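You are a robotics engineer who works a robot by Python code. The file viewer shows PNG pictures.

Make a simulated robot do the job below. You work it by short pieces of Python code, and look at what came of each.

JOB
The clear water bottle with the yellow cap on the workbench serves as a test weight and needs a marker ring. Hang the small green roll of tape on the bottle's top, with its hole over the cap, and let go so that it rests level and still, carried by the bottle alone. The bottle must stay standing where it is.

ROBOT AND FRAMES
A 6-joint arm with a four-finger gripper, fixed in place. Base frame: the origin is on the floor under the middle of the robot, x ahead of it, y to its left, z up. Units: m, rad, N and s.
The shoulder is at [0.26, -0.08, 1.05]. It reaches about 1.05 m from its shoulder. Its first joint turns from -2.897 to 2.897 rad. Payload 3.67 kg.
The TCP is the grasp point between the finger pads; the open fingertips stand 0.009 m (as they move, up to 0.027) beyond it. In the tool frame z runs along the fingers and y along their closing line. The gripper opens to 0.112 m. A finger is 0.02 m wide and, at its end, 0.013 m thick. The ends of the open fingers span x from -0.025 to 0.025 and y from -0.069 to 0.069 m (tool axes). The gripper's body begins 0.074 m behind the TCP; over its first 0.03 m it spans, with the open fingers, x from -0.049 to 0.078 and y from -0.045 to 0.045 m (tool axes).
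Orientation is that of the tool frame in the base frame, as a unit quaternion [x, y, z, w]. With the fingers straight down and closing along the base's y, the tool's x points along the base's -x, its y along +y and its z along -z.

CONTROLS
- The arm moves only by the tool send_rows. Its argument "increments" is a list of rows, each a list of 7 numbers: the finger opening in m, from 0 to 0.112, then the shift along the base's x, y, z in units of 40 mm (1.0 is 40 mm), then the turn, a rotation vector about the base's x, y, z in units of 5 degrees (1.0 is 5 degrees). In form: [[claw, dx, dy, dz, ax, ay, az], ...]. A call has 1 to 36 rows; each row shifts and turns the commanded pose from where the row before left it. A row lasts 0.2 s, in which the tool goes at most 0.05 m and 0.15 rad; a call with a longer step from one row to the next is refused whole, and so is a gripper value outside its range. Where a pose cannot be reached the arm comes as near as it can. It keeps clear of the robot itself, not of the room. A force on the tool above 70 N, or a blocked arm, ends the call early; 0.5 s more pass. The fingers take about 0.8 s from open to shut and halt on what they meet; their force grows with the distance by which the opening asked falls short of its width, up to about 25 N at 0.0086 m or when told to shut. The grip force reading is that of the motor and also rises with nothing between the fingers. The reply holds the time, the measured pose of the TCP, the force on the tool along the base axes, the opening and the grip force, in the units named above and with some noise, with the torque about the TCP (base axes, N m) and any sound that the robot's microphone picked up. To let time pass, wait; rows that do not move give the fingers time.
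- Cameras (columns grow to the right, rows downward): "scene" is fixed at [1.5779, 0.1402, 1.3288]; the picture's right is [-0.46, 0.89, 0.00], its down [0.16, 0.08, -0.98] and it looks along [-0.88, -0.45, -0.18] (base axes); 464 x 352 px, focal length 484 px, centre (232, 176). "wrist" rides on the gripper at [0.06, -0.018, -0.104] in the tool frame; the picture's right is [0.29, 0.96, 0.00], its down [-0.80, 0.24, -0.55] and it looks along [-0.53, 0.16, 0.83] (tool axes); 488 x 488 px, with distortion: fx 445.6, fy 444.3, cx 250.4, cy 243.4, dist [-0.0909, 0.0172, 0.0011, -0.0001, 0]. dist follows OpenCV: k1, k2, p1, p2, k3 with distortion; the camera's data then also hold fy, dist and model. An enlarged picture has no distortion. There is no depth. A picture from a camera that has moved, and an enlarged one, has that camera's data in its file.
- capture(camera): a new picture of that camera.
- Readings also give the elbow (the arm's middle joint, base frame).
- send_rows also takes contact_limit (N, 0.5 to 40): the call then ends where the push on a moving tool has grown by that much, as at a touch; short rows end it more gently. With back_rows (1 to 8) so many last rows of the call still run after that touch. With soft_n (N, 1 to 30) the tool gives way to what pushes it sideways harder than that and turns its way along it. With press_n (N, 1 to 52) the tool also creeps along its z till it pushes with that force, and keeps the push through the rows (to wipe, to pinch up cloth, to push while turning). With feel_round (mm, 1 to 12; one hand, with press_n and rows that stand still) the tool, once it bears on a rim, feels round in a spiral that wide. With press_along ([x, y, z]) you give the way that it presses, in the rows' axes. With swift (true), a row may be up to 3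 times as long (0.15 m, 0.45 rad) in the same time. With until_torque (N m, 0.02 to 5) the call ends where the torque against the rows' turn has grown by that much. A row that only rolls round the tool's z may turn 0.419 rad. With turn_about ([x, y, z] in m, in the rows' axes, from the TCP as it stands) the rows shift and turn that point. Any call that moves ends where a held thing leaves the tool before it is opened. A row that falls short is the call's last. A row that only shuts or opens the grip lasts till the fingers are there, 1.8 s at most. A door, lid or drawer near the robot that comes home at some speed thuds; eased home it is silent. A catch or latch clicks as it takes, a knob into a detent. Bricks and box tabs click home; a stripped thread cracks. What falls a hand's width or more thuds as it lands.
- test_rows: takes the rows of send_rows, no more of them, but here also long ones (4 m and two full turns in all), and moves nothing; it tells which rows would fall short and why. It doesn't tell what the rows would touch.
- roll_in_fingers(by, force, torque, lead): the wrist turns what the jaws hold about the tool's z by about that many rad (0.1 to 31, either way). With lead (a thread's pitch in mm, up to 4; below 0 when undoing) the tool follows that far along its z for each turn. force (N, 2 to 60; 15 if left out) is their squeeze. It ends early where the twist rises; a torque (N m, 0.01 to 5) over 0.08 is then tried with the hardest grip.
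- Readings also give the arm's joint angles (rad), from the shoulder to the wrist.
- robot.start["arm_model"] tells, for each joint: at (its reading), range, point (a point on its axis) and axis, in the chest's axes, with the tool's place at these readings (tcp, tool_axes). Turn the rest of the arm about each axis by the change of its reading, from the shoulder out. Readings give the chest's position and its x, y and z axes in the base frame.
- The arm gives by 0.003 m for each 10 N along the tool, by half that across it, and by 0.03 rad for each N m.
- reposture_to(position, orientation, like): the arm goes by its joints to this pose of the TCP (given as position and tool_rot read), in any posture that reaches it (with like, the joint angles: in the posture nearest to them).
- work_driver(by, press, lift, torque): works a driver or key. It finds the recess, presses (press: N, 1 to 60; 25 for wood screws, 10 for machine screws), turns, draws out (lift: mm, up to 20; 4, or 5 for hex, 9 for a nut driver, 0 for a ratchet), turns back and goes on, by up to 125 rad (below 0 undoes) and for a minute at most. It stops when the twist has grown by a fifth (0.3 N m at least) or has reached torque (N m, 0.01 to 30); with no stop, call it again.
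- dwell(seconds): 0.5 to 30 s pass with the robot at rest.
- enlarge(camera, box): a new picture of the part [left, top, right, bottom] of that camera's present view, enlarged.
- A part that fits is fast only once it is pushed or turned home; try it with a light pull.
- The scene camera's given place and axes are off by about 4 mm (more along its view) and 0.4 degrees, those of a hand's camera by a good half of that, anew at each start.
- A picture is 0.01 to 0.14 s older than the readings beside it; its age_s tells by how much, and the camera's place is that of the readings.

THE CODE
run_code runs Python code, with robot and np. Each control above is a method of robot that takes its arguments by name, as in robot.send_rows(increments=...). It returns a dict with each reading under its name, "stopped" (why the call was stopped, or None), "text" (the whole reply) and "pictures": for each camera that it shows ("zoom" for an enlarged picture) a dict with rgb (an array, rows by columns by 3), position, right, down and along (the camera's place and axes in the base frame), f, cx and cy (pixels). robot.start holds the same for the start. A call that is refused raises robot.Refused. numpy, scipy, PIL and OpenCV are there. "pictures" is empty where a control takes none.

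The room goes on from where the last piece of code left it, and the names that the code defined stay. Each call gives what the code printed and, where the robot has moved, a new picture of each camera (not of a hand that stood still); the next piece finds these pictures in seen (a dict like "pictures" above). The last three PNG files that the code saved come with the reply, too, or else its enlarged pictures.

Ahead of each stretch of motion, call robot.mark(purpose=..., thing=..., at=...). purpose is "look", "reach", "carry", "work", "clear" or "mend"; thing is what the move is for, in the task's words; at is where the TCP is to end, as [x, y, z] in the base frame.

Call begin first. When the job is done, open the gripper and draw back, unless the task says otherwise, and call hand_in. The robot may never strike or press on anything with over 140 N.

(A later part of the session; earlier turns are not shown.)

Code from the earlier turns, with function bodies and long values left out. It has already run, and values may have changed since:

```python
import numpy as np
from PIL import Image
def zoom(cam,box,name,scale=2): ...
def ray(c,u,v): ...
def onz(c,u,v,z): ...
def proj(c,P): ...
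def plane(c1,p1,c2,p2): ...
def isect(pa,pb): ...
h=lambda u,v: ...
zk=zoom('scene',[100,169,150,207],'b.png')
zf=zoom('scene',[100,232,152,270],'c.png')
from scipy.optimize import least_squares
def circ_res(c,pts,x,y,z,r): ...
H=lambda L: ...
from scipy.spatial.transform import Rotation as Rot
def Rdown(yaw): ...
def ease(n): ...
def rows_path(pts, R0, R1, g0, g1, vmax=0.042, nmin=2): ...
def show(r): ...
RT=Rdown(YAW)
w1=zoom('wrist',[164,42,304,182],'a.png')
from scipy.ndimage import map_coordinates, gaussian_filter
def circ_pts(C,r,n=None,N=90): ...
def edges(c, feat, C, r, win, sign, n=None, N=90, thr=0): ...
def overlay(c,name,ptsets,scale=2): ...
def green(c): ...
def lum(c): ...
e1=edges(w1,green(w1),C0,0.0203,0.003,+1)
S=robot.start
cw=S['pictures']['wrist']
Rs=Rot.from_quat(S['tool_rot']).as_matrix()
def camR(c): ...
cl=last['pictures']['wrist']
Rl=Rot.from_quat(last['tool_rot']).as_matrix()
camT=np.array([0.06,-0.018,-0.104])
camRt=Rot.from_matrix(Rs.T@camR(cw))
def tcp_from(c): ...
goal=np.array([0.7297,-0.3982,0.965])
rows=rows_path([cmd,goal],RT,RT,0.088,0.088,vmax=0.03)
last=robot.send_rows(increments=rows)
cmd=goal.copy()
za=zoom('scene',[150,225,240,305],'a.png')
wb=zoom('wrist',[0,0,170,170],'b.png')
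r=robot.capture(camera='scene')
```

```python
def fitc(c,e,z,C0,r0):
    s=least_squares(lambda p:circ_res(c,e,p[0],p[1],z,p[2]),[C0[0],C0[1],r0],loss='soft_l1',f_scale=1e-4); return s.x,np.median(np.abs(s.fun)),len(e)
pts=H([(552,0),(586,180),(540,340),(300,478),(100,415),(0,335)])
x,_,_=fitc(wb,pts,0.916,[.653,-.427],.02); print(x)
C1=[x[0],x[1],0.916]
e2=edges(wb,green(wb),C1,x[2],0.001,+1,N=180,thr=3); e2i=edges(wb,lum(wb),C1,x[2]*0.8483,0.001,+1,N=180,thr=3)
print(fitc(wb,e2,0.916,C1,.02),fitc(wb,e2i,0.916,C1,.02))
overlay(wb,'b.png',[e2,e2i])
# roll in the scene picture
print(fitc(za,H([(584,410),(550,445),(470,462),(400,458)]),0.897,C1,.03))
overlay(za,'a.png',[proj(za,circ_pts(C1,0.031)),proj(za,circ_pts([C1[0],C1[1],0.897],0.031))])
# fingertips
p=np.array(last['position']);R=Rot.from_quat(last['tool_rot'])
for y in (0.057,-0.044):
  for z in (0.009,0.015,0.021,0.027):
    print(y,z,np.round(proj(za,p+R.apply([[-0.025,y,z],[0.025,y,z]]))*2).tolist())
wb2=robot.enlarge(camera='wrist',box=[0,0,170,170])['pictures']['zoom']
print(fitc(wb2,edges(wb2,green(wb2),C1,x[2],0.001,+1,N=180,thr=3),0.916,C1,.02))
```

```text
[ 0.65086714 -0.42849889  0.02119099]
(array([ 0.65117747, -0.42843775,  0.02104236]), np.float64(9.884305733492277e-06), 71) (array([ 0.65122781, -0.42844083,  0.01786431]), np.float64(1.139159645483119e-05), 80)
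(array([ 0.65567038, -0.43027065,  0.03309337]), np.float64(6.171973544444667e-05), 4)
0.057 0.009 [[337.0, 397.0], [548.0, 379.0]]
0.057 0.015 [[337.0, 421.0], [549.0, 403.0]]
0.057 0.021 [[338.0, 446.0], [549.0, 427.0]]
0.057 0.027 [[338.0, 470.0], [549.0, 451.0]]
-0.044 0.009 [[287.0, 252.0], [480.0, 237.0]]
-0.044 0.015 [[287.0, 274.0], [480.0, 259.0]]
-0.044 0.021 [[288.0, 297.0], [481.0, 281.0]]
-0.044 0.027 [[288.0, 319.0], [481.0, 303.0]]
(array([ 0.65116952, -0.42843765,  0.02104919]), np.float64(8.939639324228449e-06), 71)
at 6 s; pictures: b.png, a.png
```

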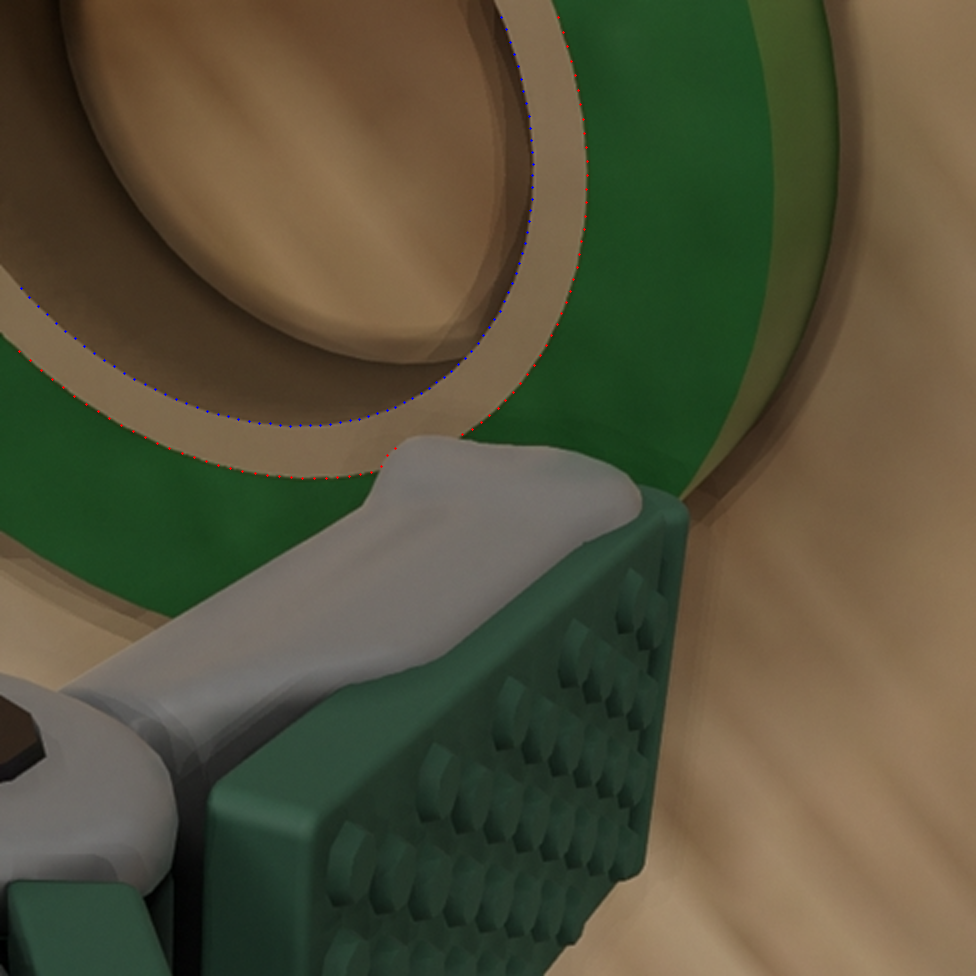

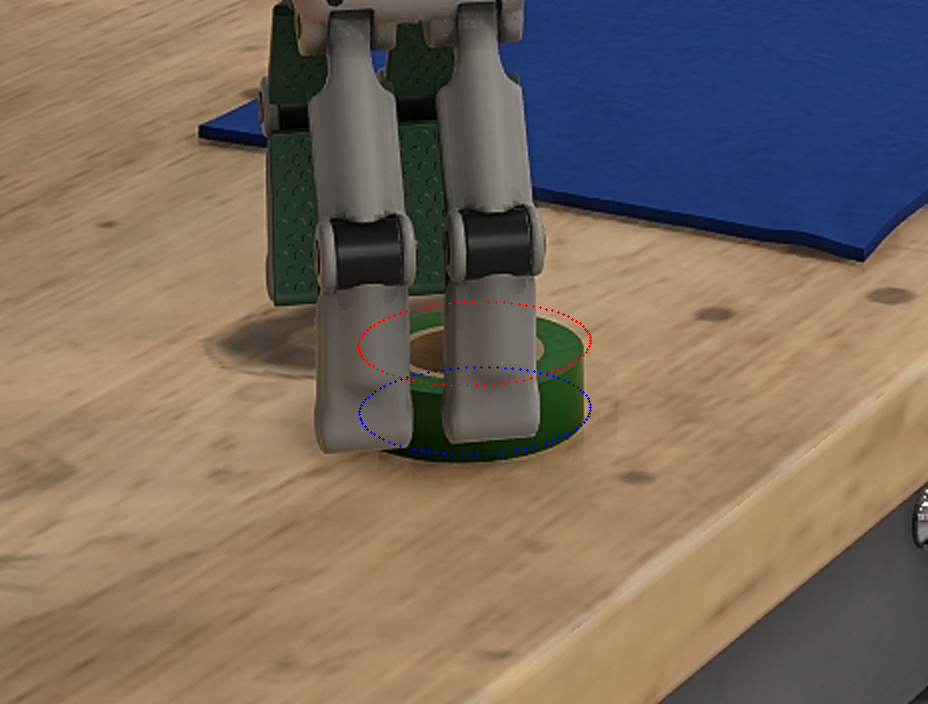

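```python
sc=seen['scene']
print('cloth corners',onz(sc,722/3,762/3,0.9),onz(sc,497/3,722/3,0.9),'spray',onz(sc,240/3,705/3,0.9))
goal=np.array([0.6520,-0.4263,0.955])
robot.mark(purpose='reach',thing='small green roll of tape',at=[0.652,-0.426,0.931])
rows=rows_path([cmd,[0.665,-0.4215,0.968],goal],RT,RT,0.088,0.088,vmax=0.025)
last=robot.send_rows(increments=rows); show(last); cmd=goal.copy()
```

```text
cloth corners [ 0.50133333 -0.38474047  0.9       ] [ 0.49866006 -0.62149131  0.9       ] spray [ 0.5690556  -0.87517829  0.9       ]
time: 7.7
position: [0.6513, -0.4259, 0.9554]
tool_rot: [0.42, 0.907, -0.001, 0.001]
wrist_force: [0.2, -0.3, 0.3]
torque: [-0.01, -0.02, 0.02]
opening: 0.0885
gripper_force: 0.1
joint angles: [0.59, 0.424, 0.0, 1.892, -0.003, 0.822, 0.279]
elbow: [0.4351, -0.1966, 1.4218]
joints allow a turn about the tool's z of: [2.618, -3.142]
chest position: [0.2609, -0.0023, 1.0486]
chest axes: [[1.0, 0.0001, -0.0015], [-0.0001, 1.0, 0.0013], [0.0015, -0.0013, 1.0]]
at 8 s; pictures: scene, wrist
```

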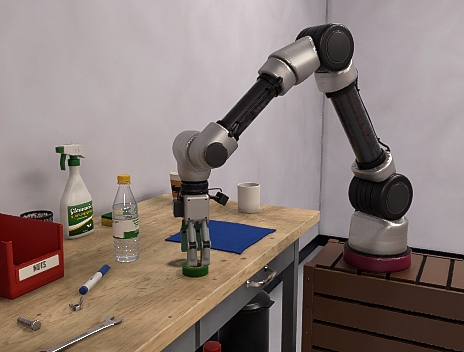

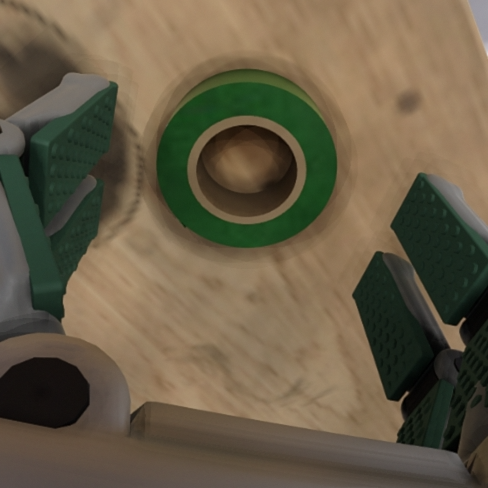

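```python
w3=zoom('wrist',[145,60,350,265],'a.png')
C1=[0.652,-0.4263,0.921]
e3=edges(w3,green(w3),C1,0.0203,0.0025,+1,N=120,thr=3); e3i=edges(w3,lum(w3),C1,0.0172,0.002,+1,N=120,thr=3)
overlay(w3,'a.png',[e3,e3i])
for z in (0.916,0.919,0.922,0.925):
    print(z,fitc(w1,e1,z,[.73,-.398],.02)[0],fitc(wb,e2,z,C1,.02)[0],fitc(w3,e3,z,C1,.02)[0],fitc(w3,e3i,z,C1,.02)[0][2])
print(tcp_from(w3)[0])
zs=zoom('scene',[170,235,225,282],'b.png')
wl=zoom('wrist',[0,50,280,330],'c.png')
```

```text
a.png {'position': array([ 0.5992, -0.3922,  1.0604]), 'right': array([ 0.544 ,  0.8391, -0.0027]), 'down': array([ 0.6984, -0.451 ,  0.5557]), 'along': array([ 0.4651, -0.3042, -0.8314]), 'f': 1036.5, 'cx': 250.9, 'cy': 437.4, 'age_s': 0.04} (488, 488, 3)
0.916 [ 0.72965689 -0.39817202  0.02075096] [ 0.65117747 -0.42843775  0.02104236] [ 0.65428683 -0.42991654  0.02102054] 0.01783672883348904
0.919 [ 0.72891118 -0.39754132  0.02049114] [ 0.65167101 -0.42715066  0.02063372] [ 0.65314237 -0.42913296  0.02058383] 0.01746615950985098
0.922 [ 0.72816547 -0.39691062  0.02023132] [ 0.65216456 -0.42586357  0.02022508] [ 0.65199791 -0.42834938  0.02014712] 0.017095590193579646
0.925 [ 0.72741977 -0.39627992  0.0199715 ] [ 0.65265811 -0.42457648  0.01981644] [ 0.65085345 -0.4275658   0.01971041] 0.01672502088481216
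[ 0.65163265 -0.42651157  0.95641186]
b.png {'position': array([1.5779, 0.1402, 1.3288]), 'right': array([-0.4551,  0.8904,  0.    ]), 'down': array([ 0.1628,  0.0832, -0.9831]), 'along': array([-0.8754, -0.4474, -0.1829]), 'f': 3621.5, 'cx': 490.4, 'cy': -441.9, 'age_s': 0.04} (352, 464, 3)
c.png {'position': array([ 0.5992, -0.3922,  1.0604]), 'right': array([ 0.544 ,  0.8391, -0.0027]), 'down': array([ 0.6984, -0.451 ,  0.5557]), 'along': array([ 0.4651, -0.3042, -0.8314]), 'f': 741.8, 'cx': 437.3, 'cy': 338.9, 'age_s': 0.04} (488, 488, 3)
at 8 s; pictures: a.png, b.png, c.png
```

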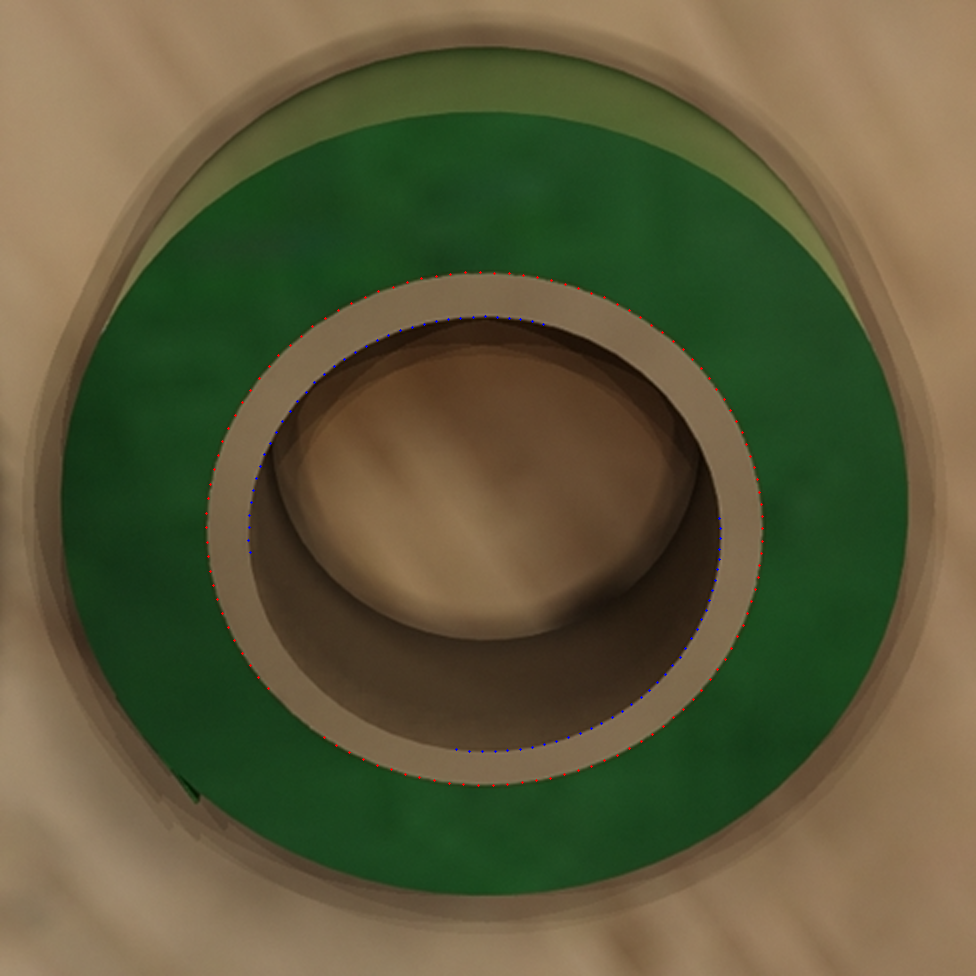

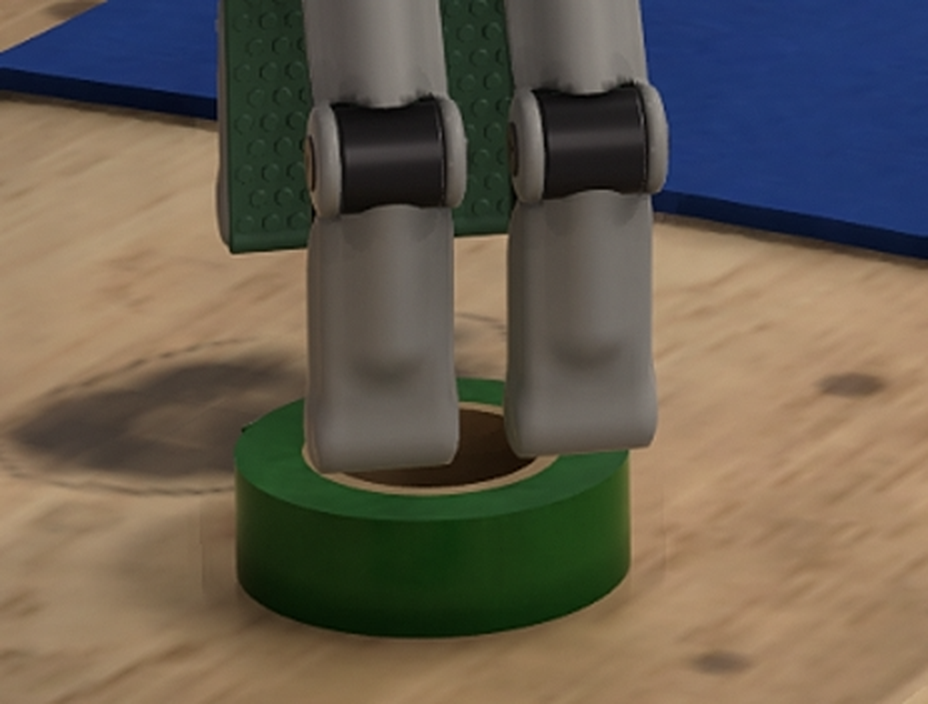

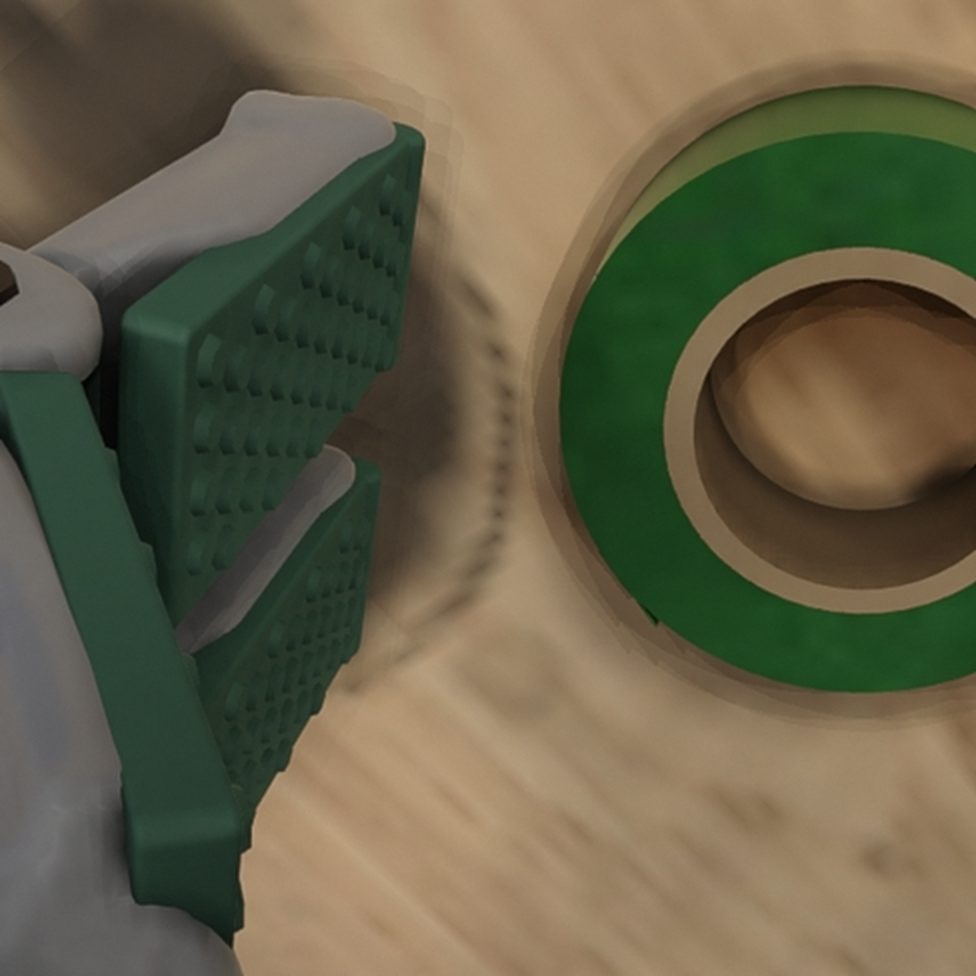

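```python
wr=zoom('wrist',[320,150,480,310],'a.png')
wl=zoom('wrist',[10,70,185,245],'b.png')
```

```text
a.png {'position': array([ 0.5992, -0.3922,  1.0604]), 'right': array([ 0.544 ,  0.8391, -0.0027]), 'down': array([ 0.6984, -0.451 ,  0.5557]), 'along': array([ 0.4651, -0.3042, -0.8314]), 'f': 1305.7, 'cx': -204.7, 'cy': 285.2, 'age_s': 0.04} (488, 488, 3)
b.png {'position': array([ 0.5992, -0.3922,  1.0604]), 'right': array([ 0.544 ,  0.8391, -0.0027]), 'down': array([ 0.6984, -0.451 ,  0.5557]), 'along': array([ 0.4651, -0.3042, -0.8314]), 'f': 1174.9, 'cx': 660.6, 'cy': 481.1, 'age_s': 0.04} (488, 488, 3)
at 8 s; pictures: a.png, b.png
```

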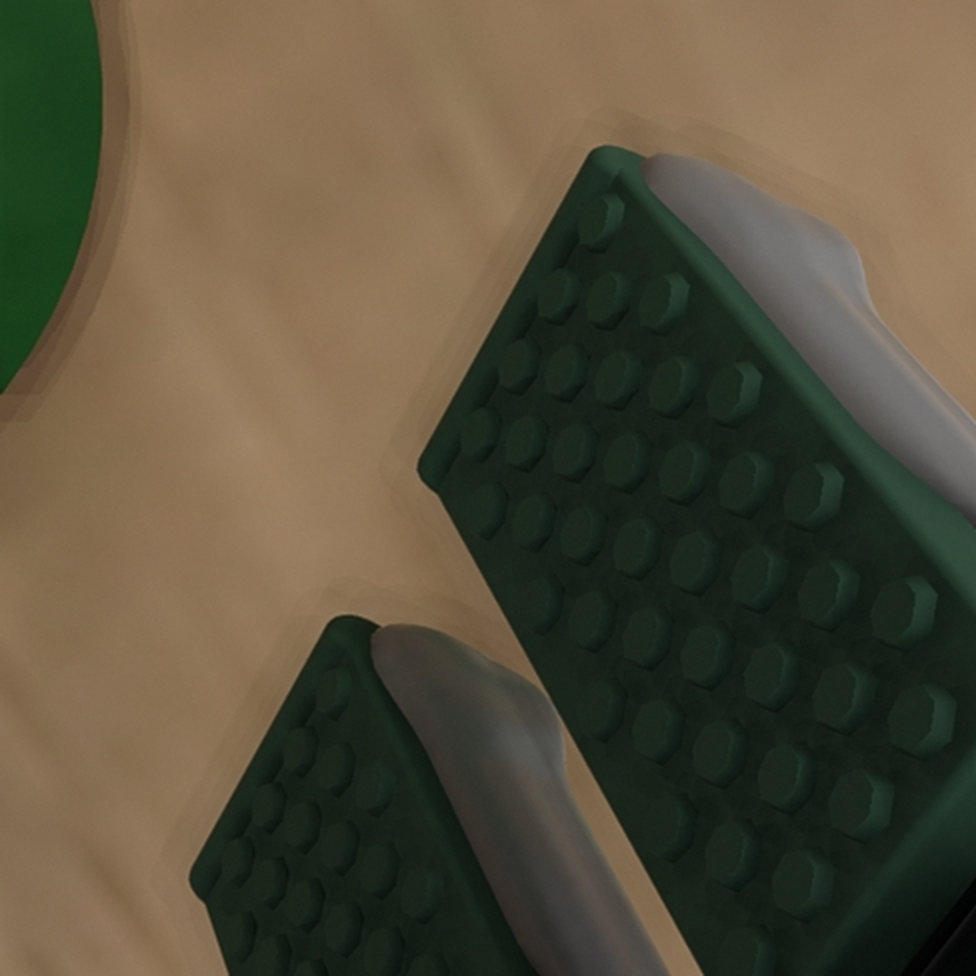

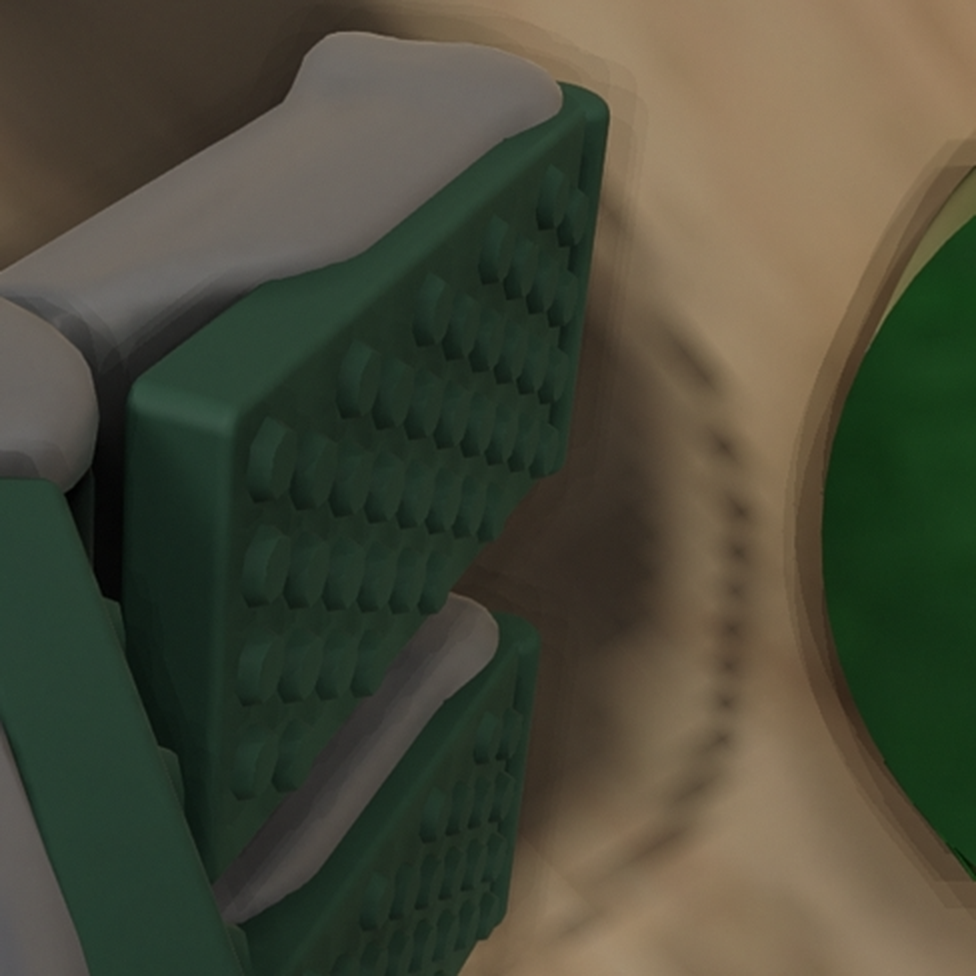

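```python
def to_tool(c):
    d=dict(c); M=camRt.as_matrix(); d['position']=camT.copy(); d['right'],d['down'],d['along']=M[:,0],M[:,1],M[:,2]; return d
Lp=H([(610,100),(560,472),(540,630),(506,918)]); Rp=H([(596,146),(416,468),(333,616),(188,882)])
for z in (0.018,0.020,0.022):
    A=np.array([onz(to_tool(wl),u,v,z) for u,v in Lp]);B=np.array([onz(to_tool(wr),u,v,z) for u,v in Rp])
    print(z,np.round(A[:,:2]*1e3,1).tolist(),np.round(B[:,:2]*1e3,1).tolist(),'mid',np.round((A.mean(0)+B.mean(0))/2*1e3,1),'gap',(B-A)[:,1].mean())
for z in (0.034,0.0355,0.037):
    print(z,fitc(to_tool(w3),e3,z,[0,0],.02))
```

```text
0.018 [[21.3, -43.8], [0.7, -43.9], [-9.2, -43.9], [-29.6, -43.6]] [[21.5, 46.6], [1.5, 46.7], [-8.8, 46.7], [-29.3, 46.9]] mid [-4.   1.5 18. ] gap 0.09053156349550076
0.02 [[20.7, -44.2], [-0.3, -44.3], [-10.4, -44.3], [-31.1, -44.1]] [[20.9, 47.7], [0.6, 47.7], [-9.9, 47.7], [-30.8, 48.0]] mid [-5.   1.8 20. ] gap 0.09201568748723028
0.022 [[20.1, -44.6], [-1.2, -44.7], [-11.5, -44.7], [-32.5, -44.5]] [[20.2, 48.8], [-0.4, 48.8], [-11.0, 48.8], [-32.3, 49.1]] mid [-6.1  2.1 22. ] gap 0.09349981147895979
0.034 (array([-0.00143866, -0.00093134,  0.02008674]), np.float64(1.2175476863367923e-05), 116)
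0.0355 (array([-0.00210647, -0.00074581,  0.02030507]), np.float64(1.2308122101420058e-05), 116)
0.037 (array([-0.00277428, -0.00056029,  0.02052341]), np.float64(1.2440757868716415e-05), 116)
at 8 s; pictures: none, as the robot has not moved
```

```python
goal=cmd+np.array([-0.0022,-0.0004,-0.0268])
robot.mark(purpose='reach',thing='small green roll of tape',at=goal.round(4).tolist())
rows=rows_path([cmd,goal],RT,RT,0.088,0.078,vmax=0.012)
rows+=[[0.070,0,0,0,0,0,0],[0.052,0,0,0,0,0,0],[0.052,0,0,0,0,0,0]]
last=robot.send_rows(increments=rows); show(last); cmd=goal.copy()
```

```text
time: 10.5
position: [0.6493, -0.4262, 0.9296]
tool_rot: [0.42, 0.907, -0.002, -0.001]
wrist_force: [-0.2, 0.7, 0.6]
mean force: [-0.19, -0.27, 0.51]
torque: [-0.01, 0.01, 0.0]
opening: 0.059
gripper_force: 16.8
joint angles: [0.592, 0.461, 0.0, 1.916, -0.007, 0.763, 0.281]
elbow: [0.4471, -0.2058, 1.4099]
joints allow a turn about the tool's z of: [2.618, -3.142]
chest position: [0.2609, -0.0023, 1.0486]
chest axes: [[1.0, 0.0, -0.0015], [0.0, 1.0, 0.0013], [0.0015, -0.0013, 1.0]]
at 11 s; pictures: scene, wrist
```

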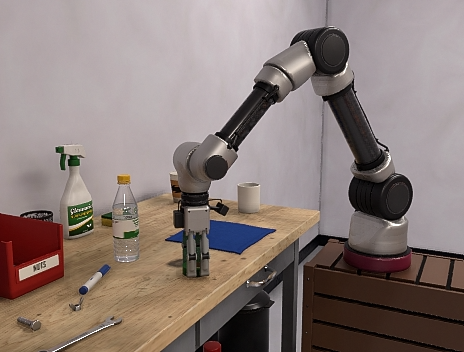

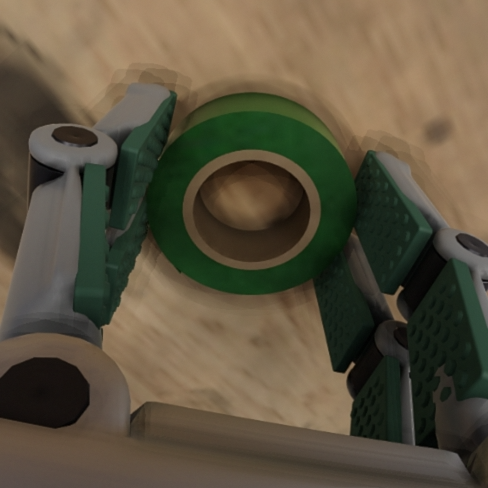

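```python
BOX=[135,80,365,310]
def plane_res(c,pts,C,n,r):
    out=[]
    for u,v in pts:
        o,d=ray(c,u,v); P=o+d*((C-o)@n)/(d@n); out.append(np.linalg.norm(P-C)-r)
    return np.array(out)
def roll_in_hand(name='a.png',C0=(-0.003,0.001,0.009)):
    w=robot.enlarge(camera='wrist',box=BOX)['pictures']['zoom']; t=to_tool(w); C=np.array(C0); n=np.array([0,0,1.])
    for win in (0.0025,0.001):
        ea=edges(t,green(w),C,0.0203,win,+1,n,N=120,thr=2); eb=edges(t,lum(w),C,0.01722,win*.8,+1,n,N=120,thr=2)
        eo=edges(t,-green(w),C,0.0307,win*.8,+1,n,N=120,thr=2)
        def f(p):
            nn=np.array([p[3],p[4],1]);nn/=np.linalg.norm(nn)
            return np.r_[plane_res(t,ea,p[:3],nn,0.0203),plane_res(t,eb,p[:3],nn,p[5]),plane_res(t,eo,p[:3],nn,p[6])]
        s=least_squares(f,[*C,0,0,0.0172,0.0307],loss='cauchy',f_scale=4e-5); C=s.x[:3]; n=np.array([s.x[3],s.x[4],1]); n/=np.linalg.norm(n)
    overlay(w,name,[ea,eb,eo])
    print('roll top centre mm',np.round(C*1e3,2),'tilt deg',np.degrees(s.x[3:5]).round(2),'r',(s.x[5:]*1e3).round(2),'res',np.median(np.abs(s.fun)))
    return C,n,w
Ch,nh,w4=roll_in_hand()
zk2=zoom('scene',[100,169,150,207],'b.png')
zs=zoom('scene',[170,240,225,287],'c.png')
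print(np.abs(zk2['rgb'].astype(float)-zk['rgb']).mean())
```

```text
roll top centre mm [-2.76  1.19  9.44] tilt deg [-0.19 -0.  ] r [17.24 30.81] res 1.1157659632965791e-05
b.png {'position': array([1.5779, 0.1402, 1.3288]), 'right': array([-0.4551,  0.8904,  0.    ]), 'down': array([ 0.1628,  0.0832, -0.9831]), 'along': array([-0.8754, -0.4474, -0.1829]), 'f': 4479.3, 'cx': 1223.2, 'cy': 64.8, 'age_s': 0.041} (352, 464, 3)
c.png {'position': array([1.5779, 0.1402, 1.3288]), 'right': array([-0.4551,  0.8904,  0.    ]), 'down': array([ 0.1628,  0.0832, -0.9831]), 'along': array([-0.8754, -0.4474, -0.1829]), 'f': 3621.5, 'cx': 490.4, 'cy': -479.3, 'age_s': 0.041} (352, 464, 3)
3.1135016653605017
at 11 s; pictures: a.png, b.png, c.png
```

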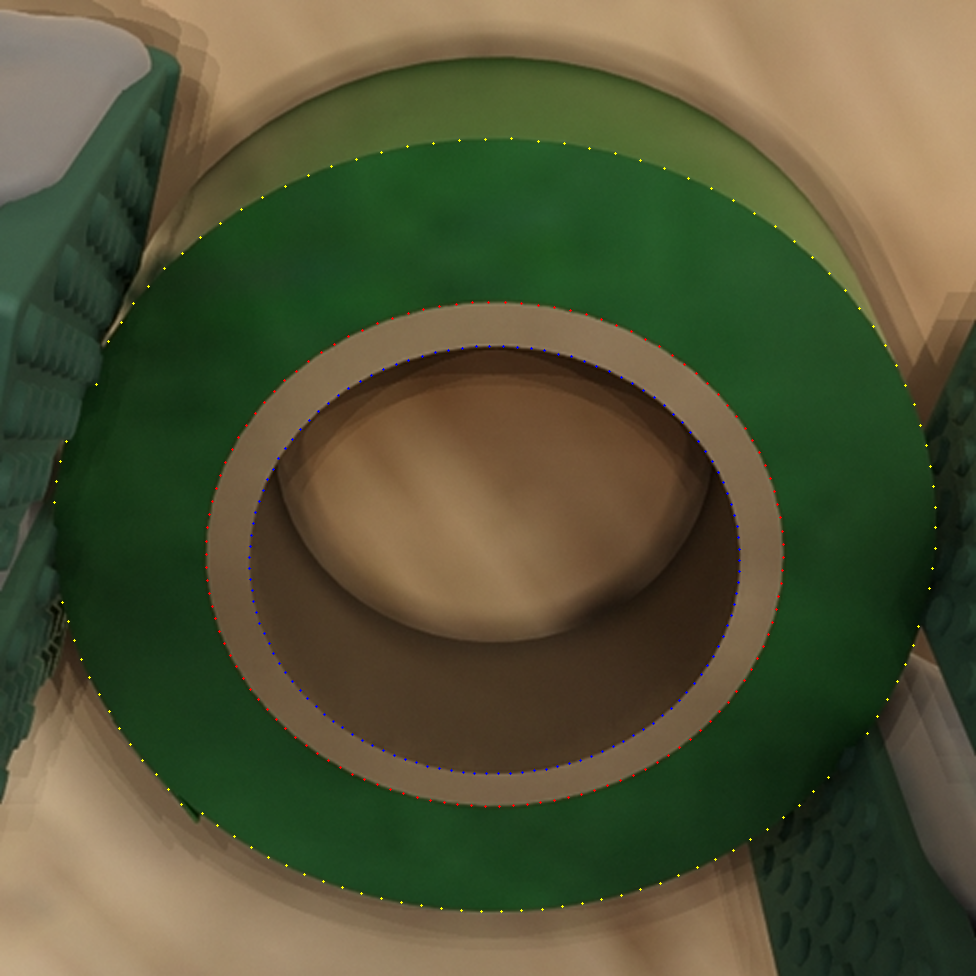

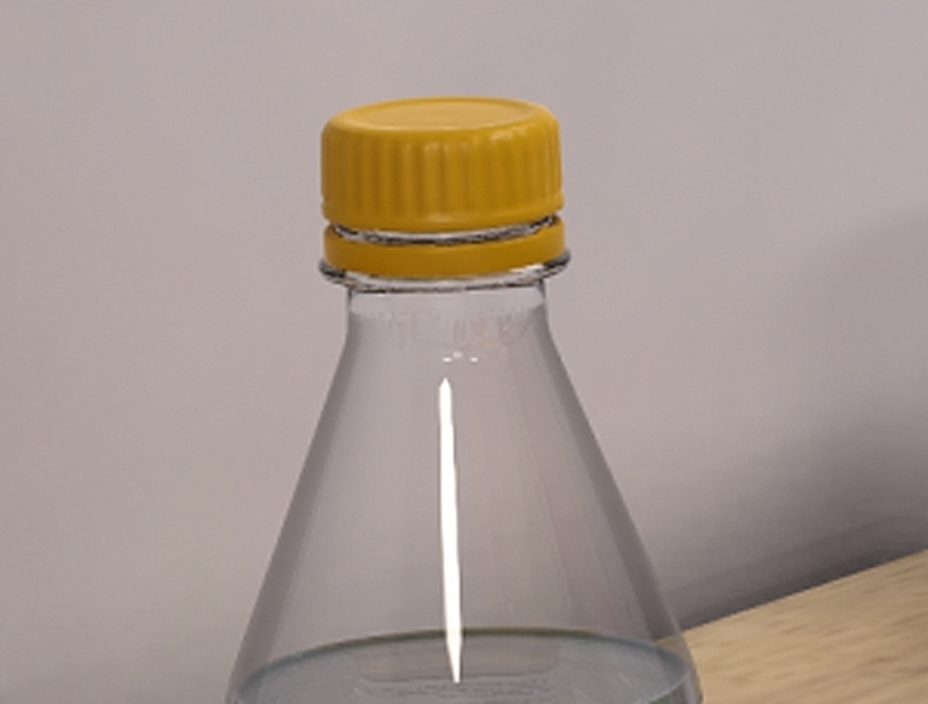

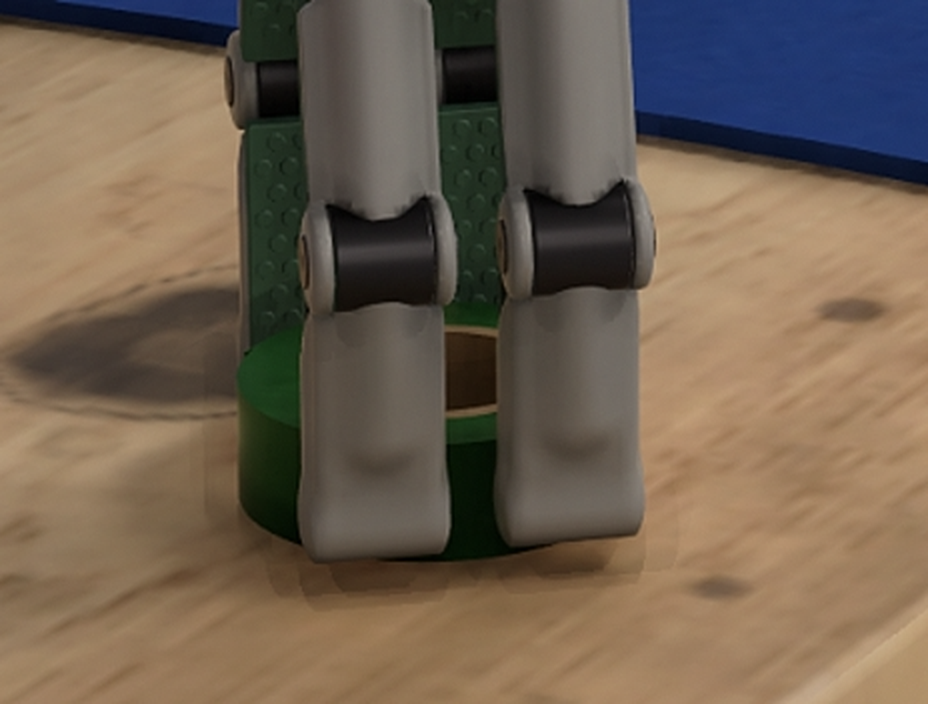

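```python
Pr=np.array([0.6497,-0.4264]); ZT=0.901
# outline of the roll in the last scene picture before the grasp and the present one
pb=proj(zs,circ_pts([*Pr,ZT],0.0308,N=720))*2
print('pred left',pb[:,0].min(),'pred bottom',pb[:,1].max(),' seen left 240, bottom 561')
du=(240-pb[:,0].min())/2/zs['f']; dv=(561-pb[:,1].max())/2/zs['f']; print(du,dv)
def corr(c):
    d=dict(c); d['cx']=c['cx']+du*c['f']; d['cy']=c['cy']+dv*c['f']; return d
b=least_squares(lambda p:circ_res(corr(zf),H([(262,505),(700,480),(470,562),(340,551),(620,540)]),p[0],p[1],ZT+0.002,p[2]),[.66,-.63,.03]); print(b.x)
o,d=ray(corr(zk),442/2,112/2); t=((b.x[:2]-o[:2])@d[:2])/(d[:2]@d[:2]); CAP=o+t*d; print('cap',CAP)
goal=np.array([CAP[0],CAP[1],CAP[2]+0.0284+0.016])
rows=rows_path([cmd,cmd+[0,0,0.20],[0.655,-0.49,1.205],goal],RT,RT,0.052,0.052,vmax=0.04)
P=cmd+np.cumsum(np.array(rows)[:,1:4]*0.04,0)
print(np.c_[np.hypot(*(P[:,:2]-CAP[:2]).T),P[:,2]-0.0284-CAP[2]].round(3))
print(robot.test_rows(increments=rows)['text'])
```

```text
pred left 265.4133178258546 pred bottom 523.4681461532322  seen left 240, bottom 561
-0.0035086729015400553 0.005181810554572392
[ 0.65223753 -0.62766656  0.03065164]
cap [ 0.65229222 -0.62773248  1.11910899]
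[[ 0.201 -0.214]
 [ 0.201 -0.201]
 [ 0.2   -0.18 ]
 [ 0.198 -0.152]
 [ 0.194 -0.12 ]
 [ 0.187 -0.086]
 [ 0.176 -0.05 ]
 [ 0.157 -0.017]
 [ 0.13   0.009]
 [ 0.098  0.023]
 [ 0.066  0.027]
 [ 0.039  0.025]
 [ 0.018  0.021]
 [ 0.005  0.017]
 [ 0.     0.016]]
every row is in reach
at 11 s; pictures: scene, wrist
```

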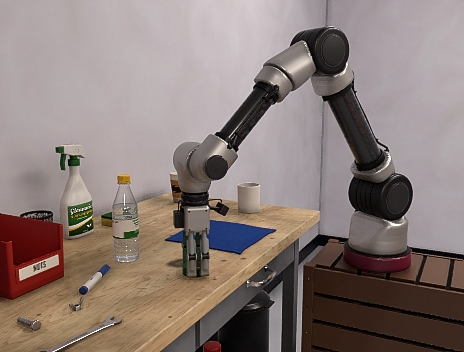

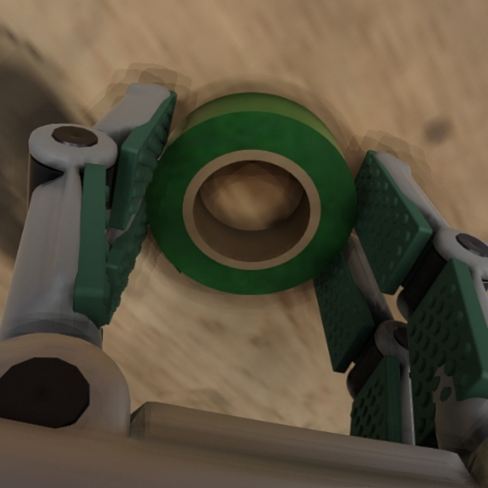

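```python
robot.mark(purpose='carry',thing="small green roll of tape onto the bottle's top",at=[0.652,-0.628,1.107])
last=robot.send_rows(increments=rows); show(last); cmd=goal.copy()
```

```text
time: 13.9
position: [0.6523, -0.6263, 1.1647]
tool_rot: [0.421, 0.907, -0.004, -0.001]
wrist_force: [0.1, -0.3, 1.0]
torque: [0.0, 0.0, -0.02]
opening: 0.059
gripper_force: 17.2
joint angles: [0.845, 0.656, 0.0, 0.906, -0.005, 1.576, 0.023]
elbow: [0.4555, -0.2956, 1.363]
joints allow a turn about the tool's z of: [2.967, -2.967]
chest position: [0.2623, -0.0018, 1.0488]
chest axes: [[1.0, 0.0, -0.0015], [0.0, 1.0, 0.0019], [0.0015, -0.0019, 1.0]]
at 14 s; pictures: scene, wrist
```

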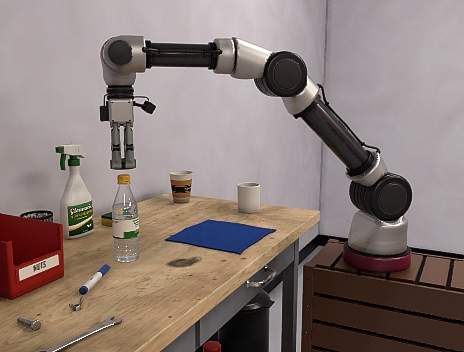

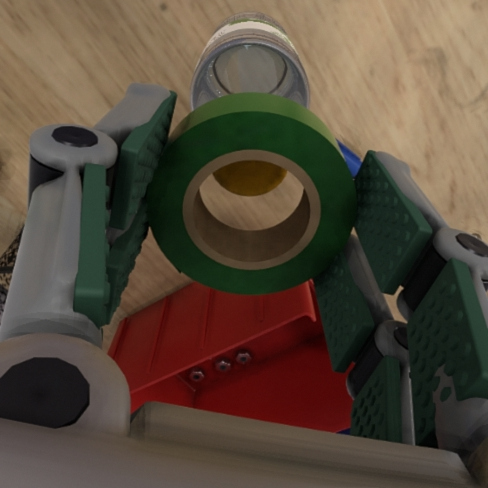

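```python
Ch,nh,w5=roll_in_hand('c.png')
wh=zoom('wrist',[195,135,305,245],'a.png')
sh=zoom('scene',[97,150,150,190],'b.png')
print(tcp_from(wh)[0],np.degrees((tcp_from(wh)[1]*RT.inv()).as_rotvec()))
```

```text
roll top centre mm [-2.8   1.19  9.52] tilt deg [-0.25  0.03] r [17.25 30.8 ] res 1.2726238828912606e-05
a.png {'position': array([ 0.601 , -0.593 ,  1.2687]), 'right': array([ 0.5442,  0.8389, -0.0027]), 'down': array([ 0.6996, -0.4521,  0.5533]), 'along': array([ 0.4629, -0.303 , -0.8329]), 'f': 1956.6, 'cx': 245.7, 'cy': 480.9, 'age_s': 0.027} (488, 488, 3)
b.png {'position': array([1.5779, 0.1402, 1.3288]), 'right': array([-0.4551,  0.8904,  0.    ]), 'down': array([ 0.1628,  0.0832, -0.9831]), 'along': array([-0.8754, -0.4474, -0.1829]), 'f': 4233.4, 'cx': 1181.9, 'cy': 228.5, 'age_s': 0.027} (352, 464, 3)
[ 0.65316872 -0.62716387  1.16453065] [0.04460588 0.15640756 0.16179822]
at 14 s; pictures: c.png, a.png, b.png
```

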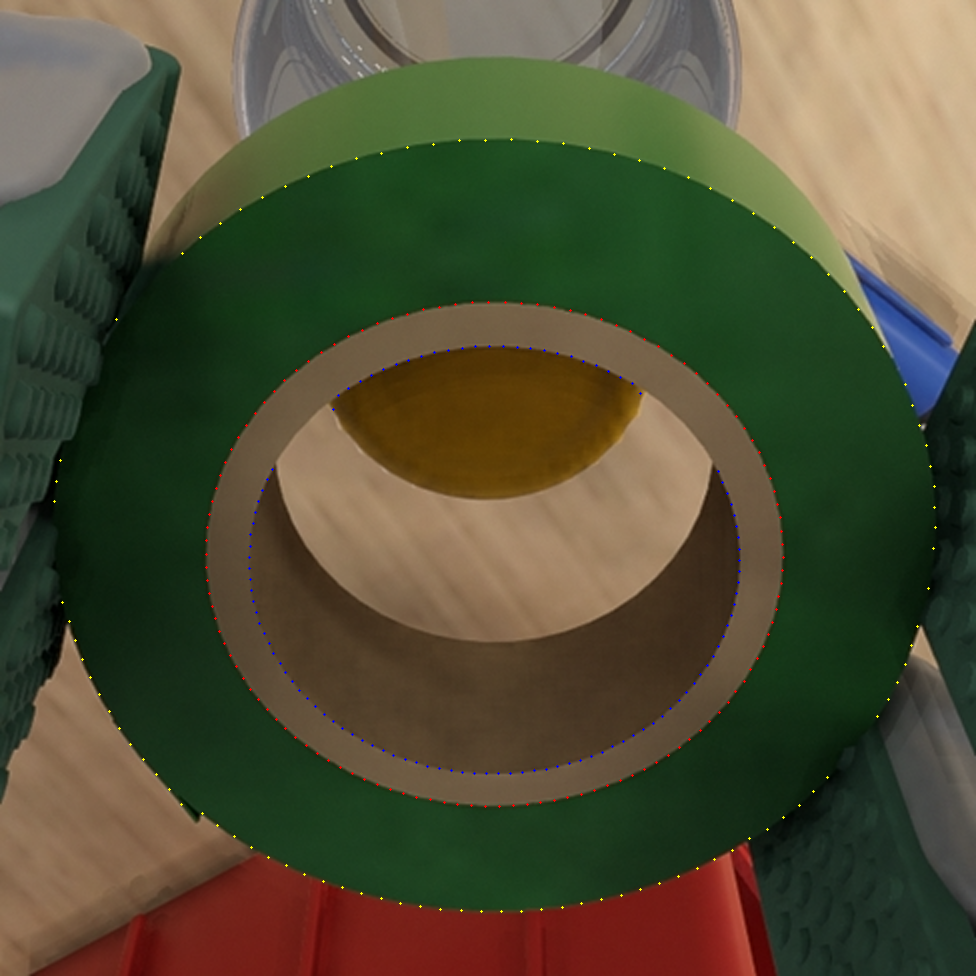

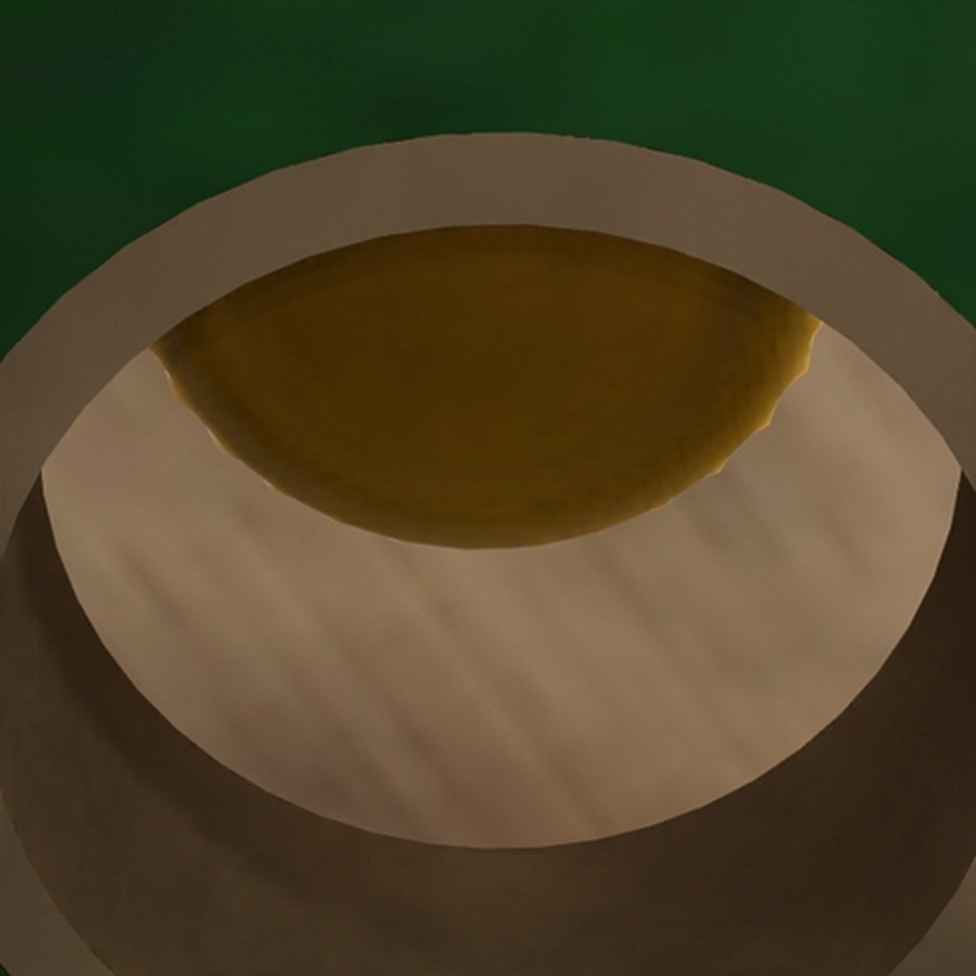

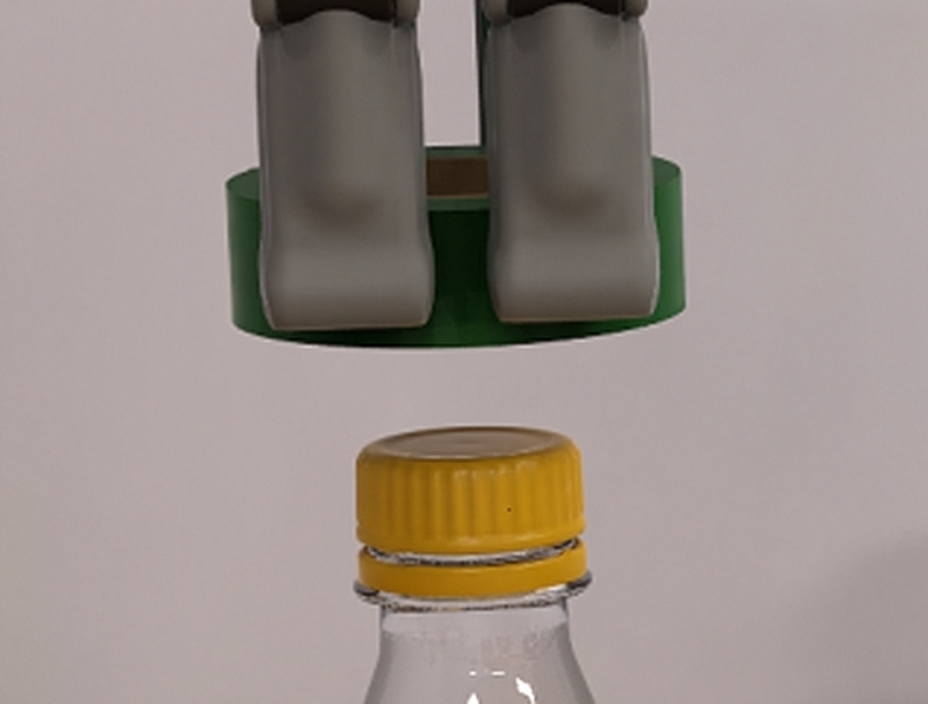

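```python
def hedge(c,feat,v,u0,win,sign):
    F=gaussian_filter(feat,0.7); us=np.linspace(u0-win,u0+win,201)
    val=np.mean([map_coordinates(F,[np.full_like(us,v+k-.5),us-.5],order=3) for k in (-2,-1,0,1,2)],0)
    return us[(sign*np.gradient(val)).argmax()]
def vedge(c,feat,u,v0,win,sign):
    return hedge(c,feat.T,u,v0,win,sign)
def blue(c): return c['rgb'][...,2].astype(float)
def scene_rel(c,rollv,rollL,rollR,rollbot,capv,capL,capR,captop):
    c=corr(c); B=blue(c); hd=CAP[:2]-c['position'][:2]; D=np.linalg.norm(hd); hd/=D; lat=np.array([hd[1],-hd[0]])
    def P(u,v,off=0):
        o,d=ray(c,u,v); Q=o+d*(D+off)/(d[:2]@hd); return np.array([(Q[:2]-CAP[:2])@lat,Q[2]])
    a=P(hedge(c,B,rollv,rollL,4,-1),rollv); b=P(hedge(c,B,rollv,rollR,4,1),rollv)
    e=P(hedge(c,B,capv,capL,4,-1),capv); f=P(hedge(c,B,capv,capR,4,1),capv)
    um=(rollL+rollR)/2+2; zb=P(um,vedge(c,B,um,rollbot,4,1),-0.0308)[1]
    um=(capL+capR)/2-1; zt=P(um,vedge(c,B,um,captop,4,-1),0.0125)[1]
    print('lat dir',lat,'roll w',(b-a)[0],'cap w',(f-e)[0],'cap-roll lateral',((e+f)/2-(a+b)/2)[0],'roll bottom',zb,'cap top',zt,'gap',zb-zt)
    return lat,((e+f)/2-(a+b)/2)[0],zb-zt
lat,dl,gap=scene_rel(sh,125,115,342,173,250,178.5,291.5,213)
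t=to_tool(wh)
cp=H([(170,380),(200,420),(250,470),(310,508),(400,540),(480,548),(560,540),(630,519),(690,487),(745,442),(790,390)])
zc=Ch[2]+0.019+gap+0.0015
x,_,_=fitc(t,cp,zc,[0,0],.015); print(x)
ec=edges(t,blue(wh),[x[0],x[1],zc],x[2],0.001,+1,N=240,thr=6)
ec=ec[ec[:,1]>185]
hb=H([(60,550),(135,690),(300,805),(500,848),(700,812),(860,700),(945,550)])
print('hole bottom',[ (z,fitc(t,hb,z,[0,0],.017)[0].round(5)) for z in (Ch[2]+.019,)])
for dz in (-0.002,0,0.002): print(dz,fitc(t,ec,zc+dz,x,.015))
overlay(wh,'a.png',[ec])
```

```text
lat dir [-0.63851089  0.76961278] roll w 0.06215656567500475 cap w 0.03126994935958122 cap-roll lateral 0.0003203223203746119 roll bottom 1.137382487840499 cap top 1.1189405277911273 gap 0.01844196004937171
[-0.00244765  0.00022632  0.01505523]
hole bottom [(np.float64(0.0285153270697861), array([-0.00295,  0.00129,  0.01732]))]
-0.002 (array([-1.81699298e-03,  3.19958367e-05,  1.46806955e-02]), np.float64(2.0662348218679003e-05), 86)
0 (array([-0.002639  ,  0.0002718 ,  0.01487556]), np.float64(2.088144826152636e-05), 86)
0.002 (array([-0.00346101,  0.0005116 ,  0.01507042]), np.float64(2.1099523569153428e-05), 86)
at 14 s; pictures: a.png
```

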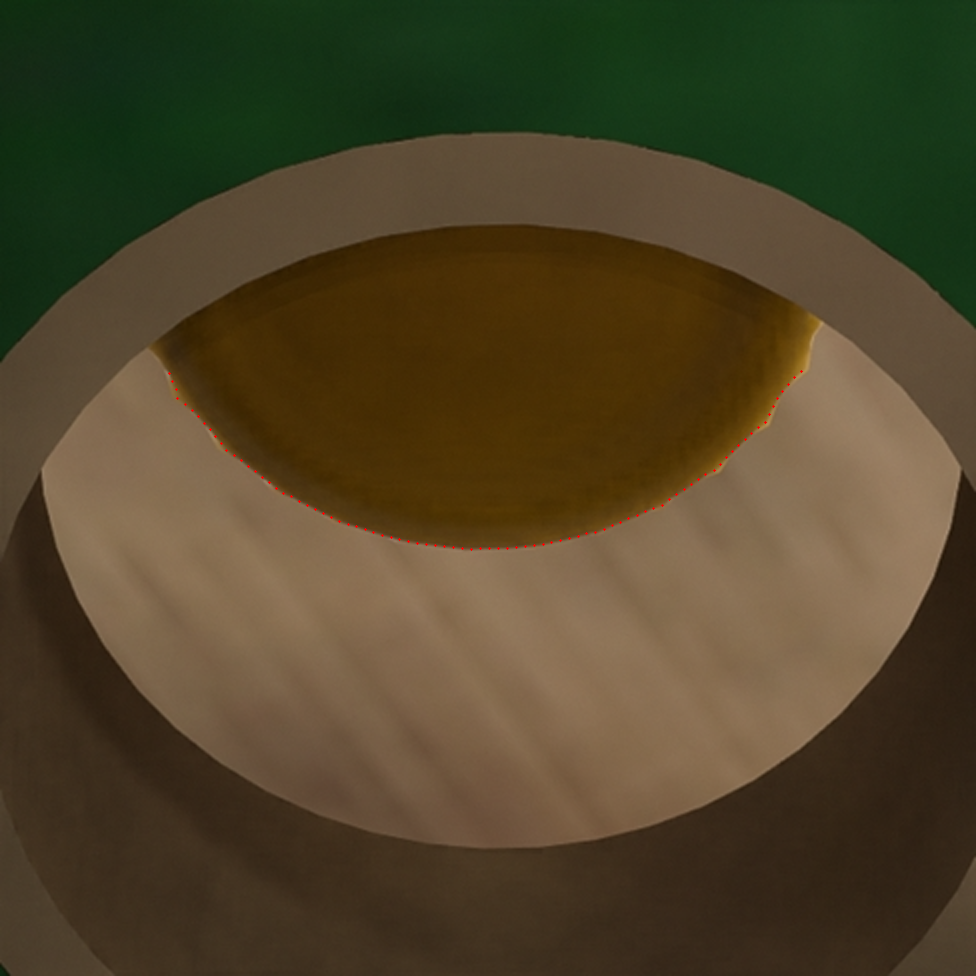

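```python
goal=cmd+np.array([-0.00096,-0.0004,-0.0155])
rows=rows_path([cmd,goal],RT,RT,0.052,0.052,vmax=0.008)
last=robot.send_rows(increments=rows); show(last); cmd=goal.copy()
```

```text
time: 14.9
position: [0.6515, -0.6276, 1.1485]
tool_rot: [0.421, 0.907, -0.004, 0.0]
wrist_force: [-0.8, 0.0, -0.2]
torque: [0.05, -0.01, 0.0]
opening: 0.059
gripper_force: 17.8
joint angles: [0.845, 0.649, 0.0, 0.963, -0.005, 1.525, 0.023]
elbow: [0.4514, -0.291, 1.3609]
joints allow a turn about the tool's z of: [2.967, -2.967]
chest position: [0.2623, -0.0017, 1.0488]
chest axes: [[1.0, 0.0, -0.0015], [0.0, 1.0, 0.0018], [0.0015, -0.0018, 1.0]]
at 15 s; pictures: scene, wrist
```

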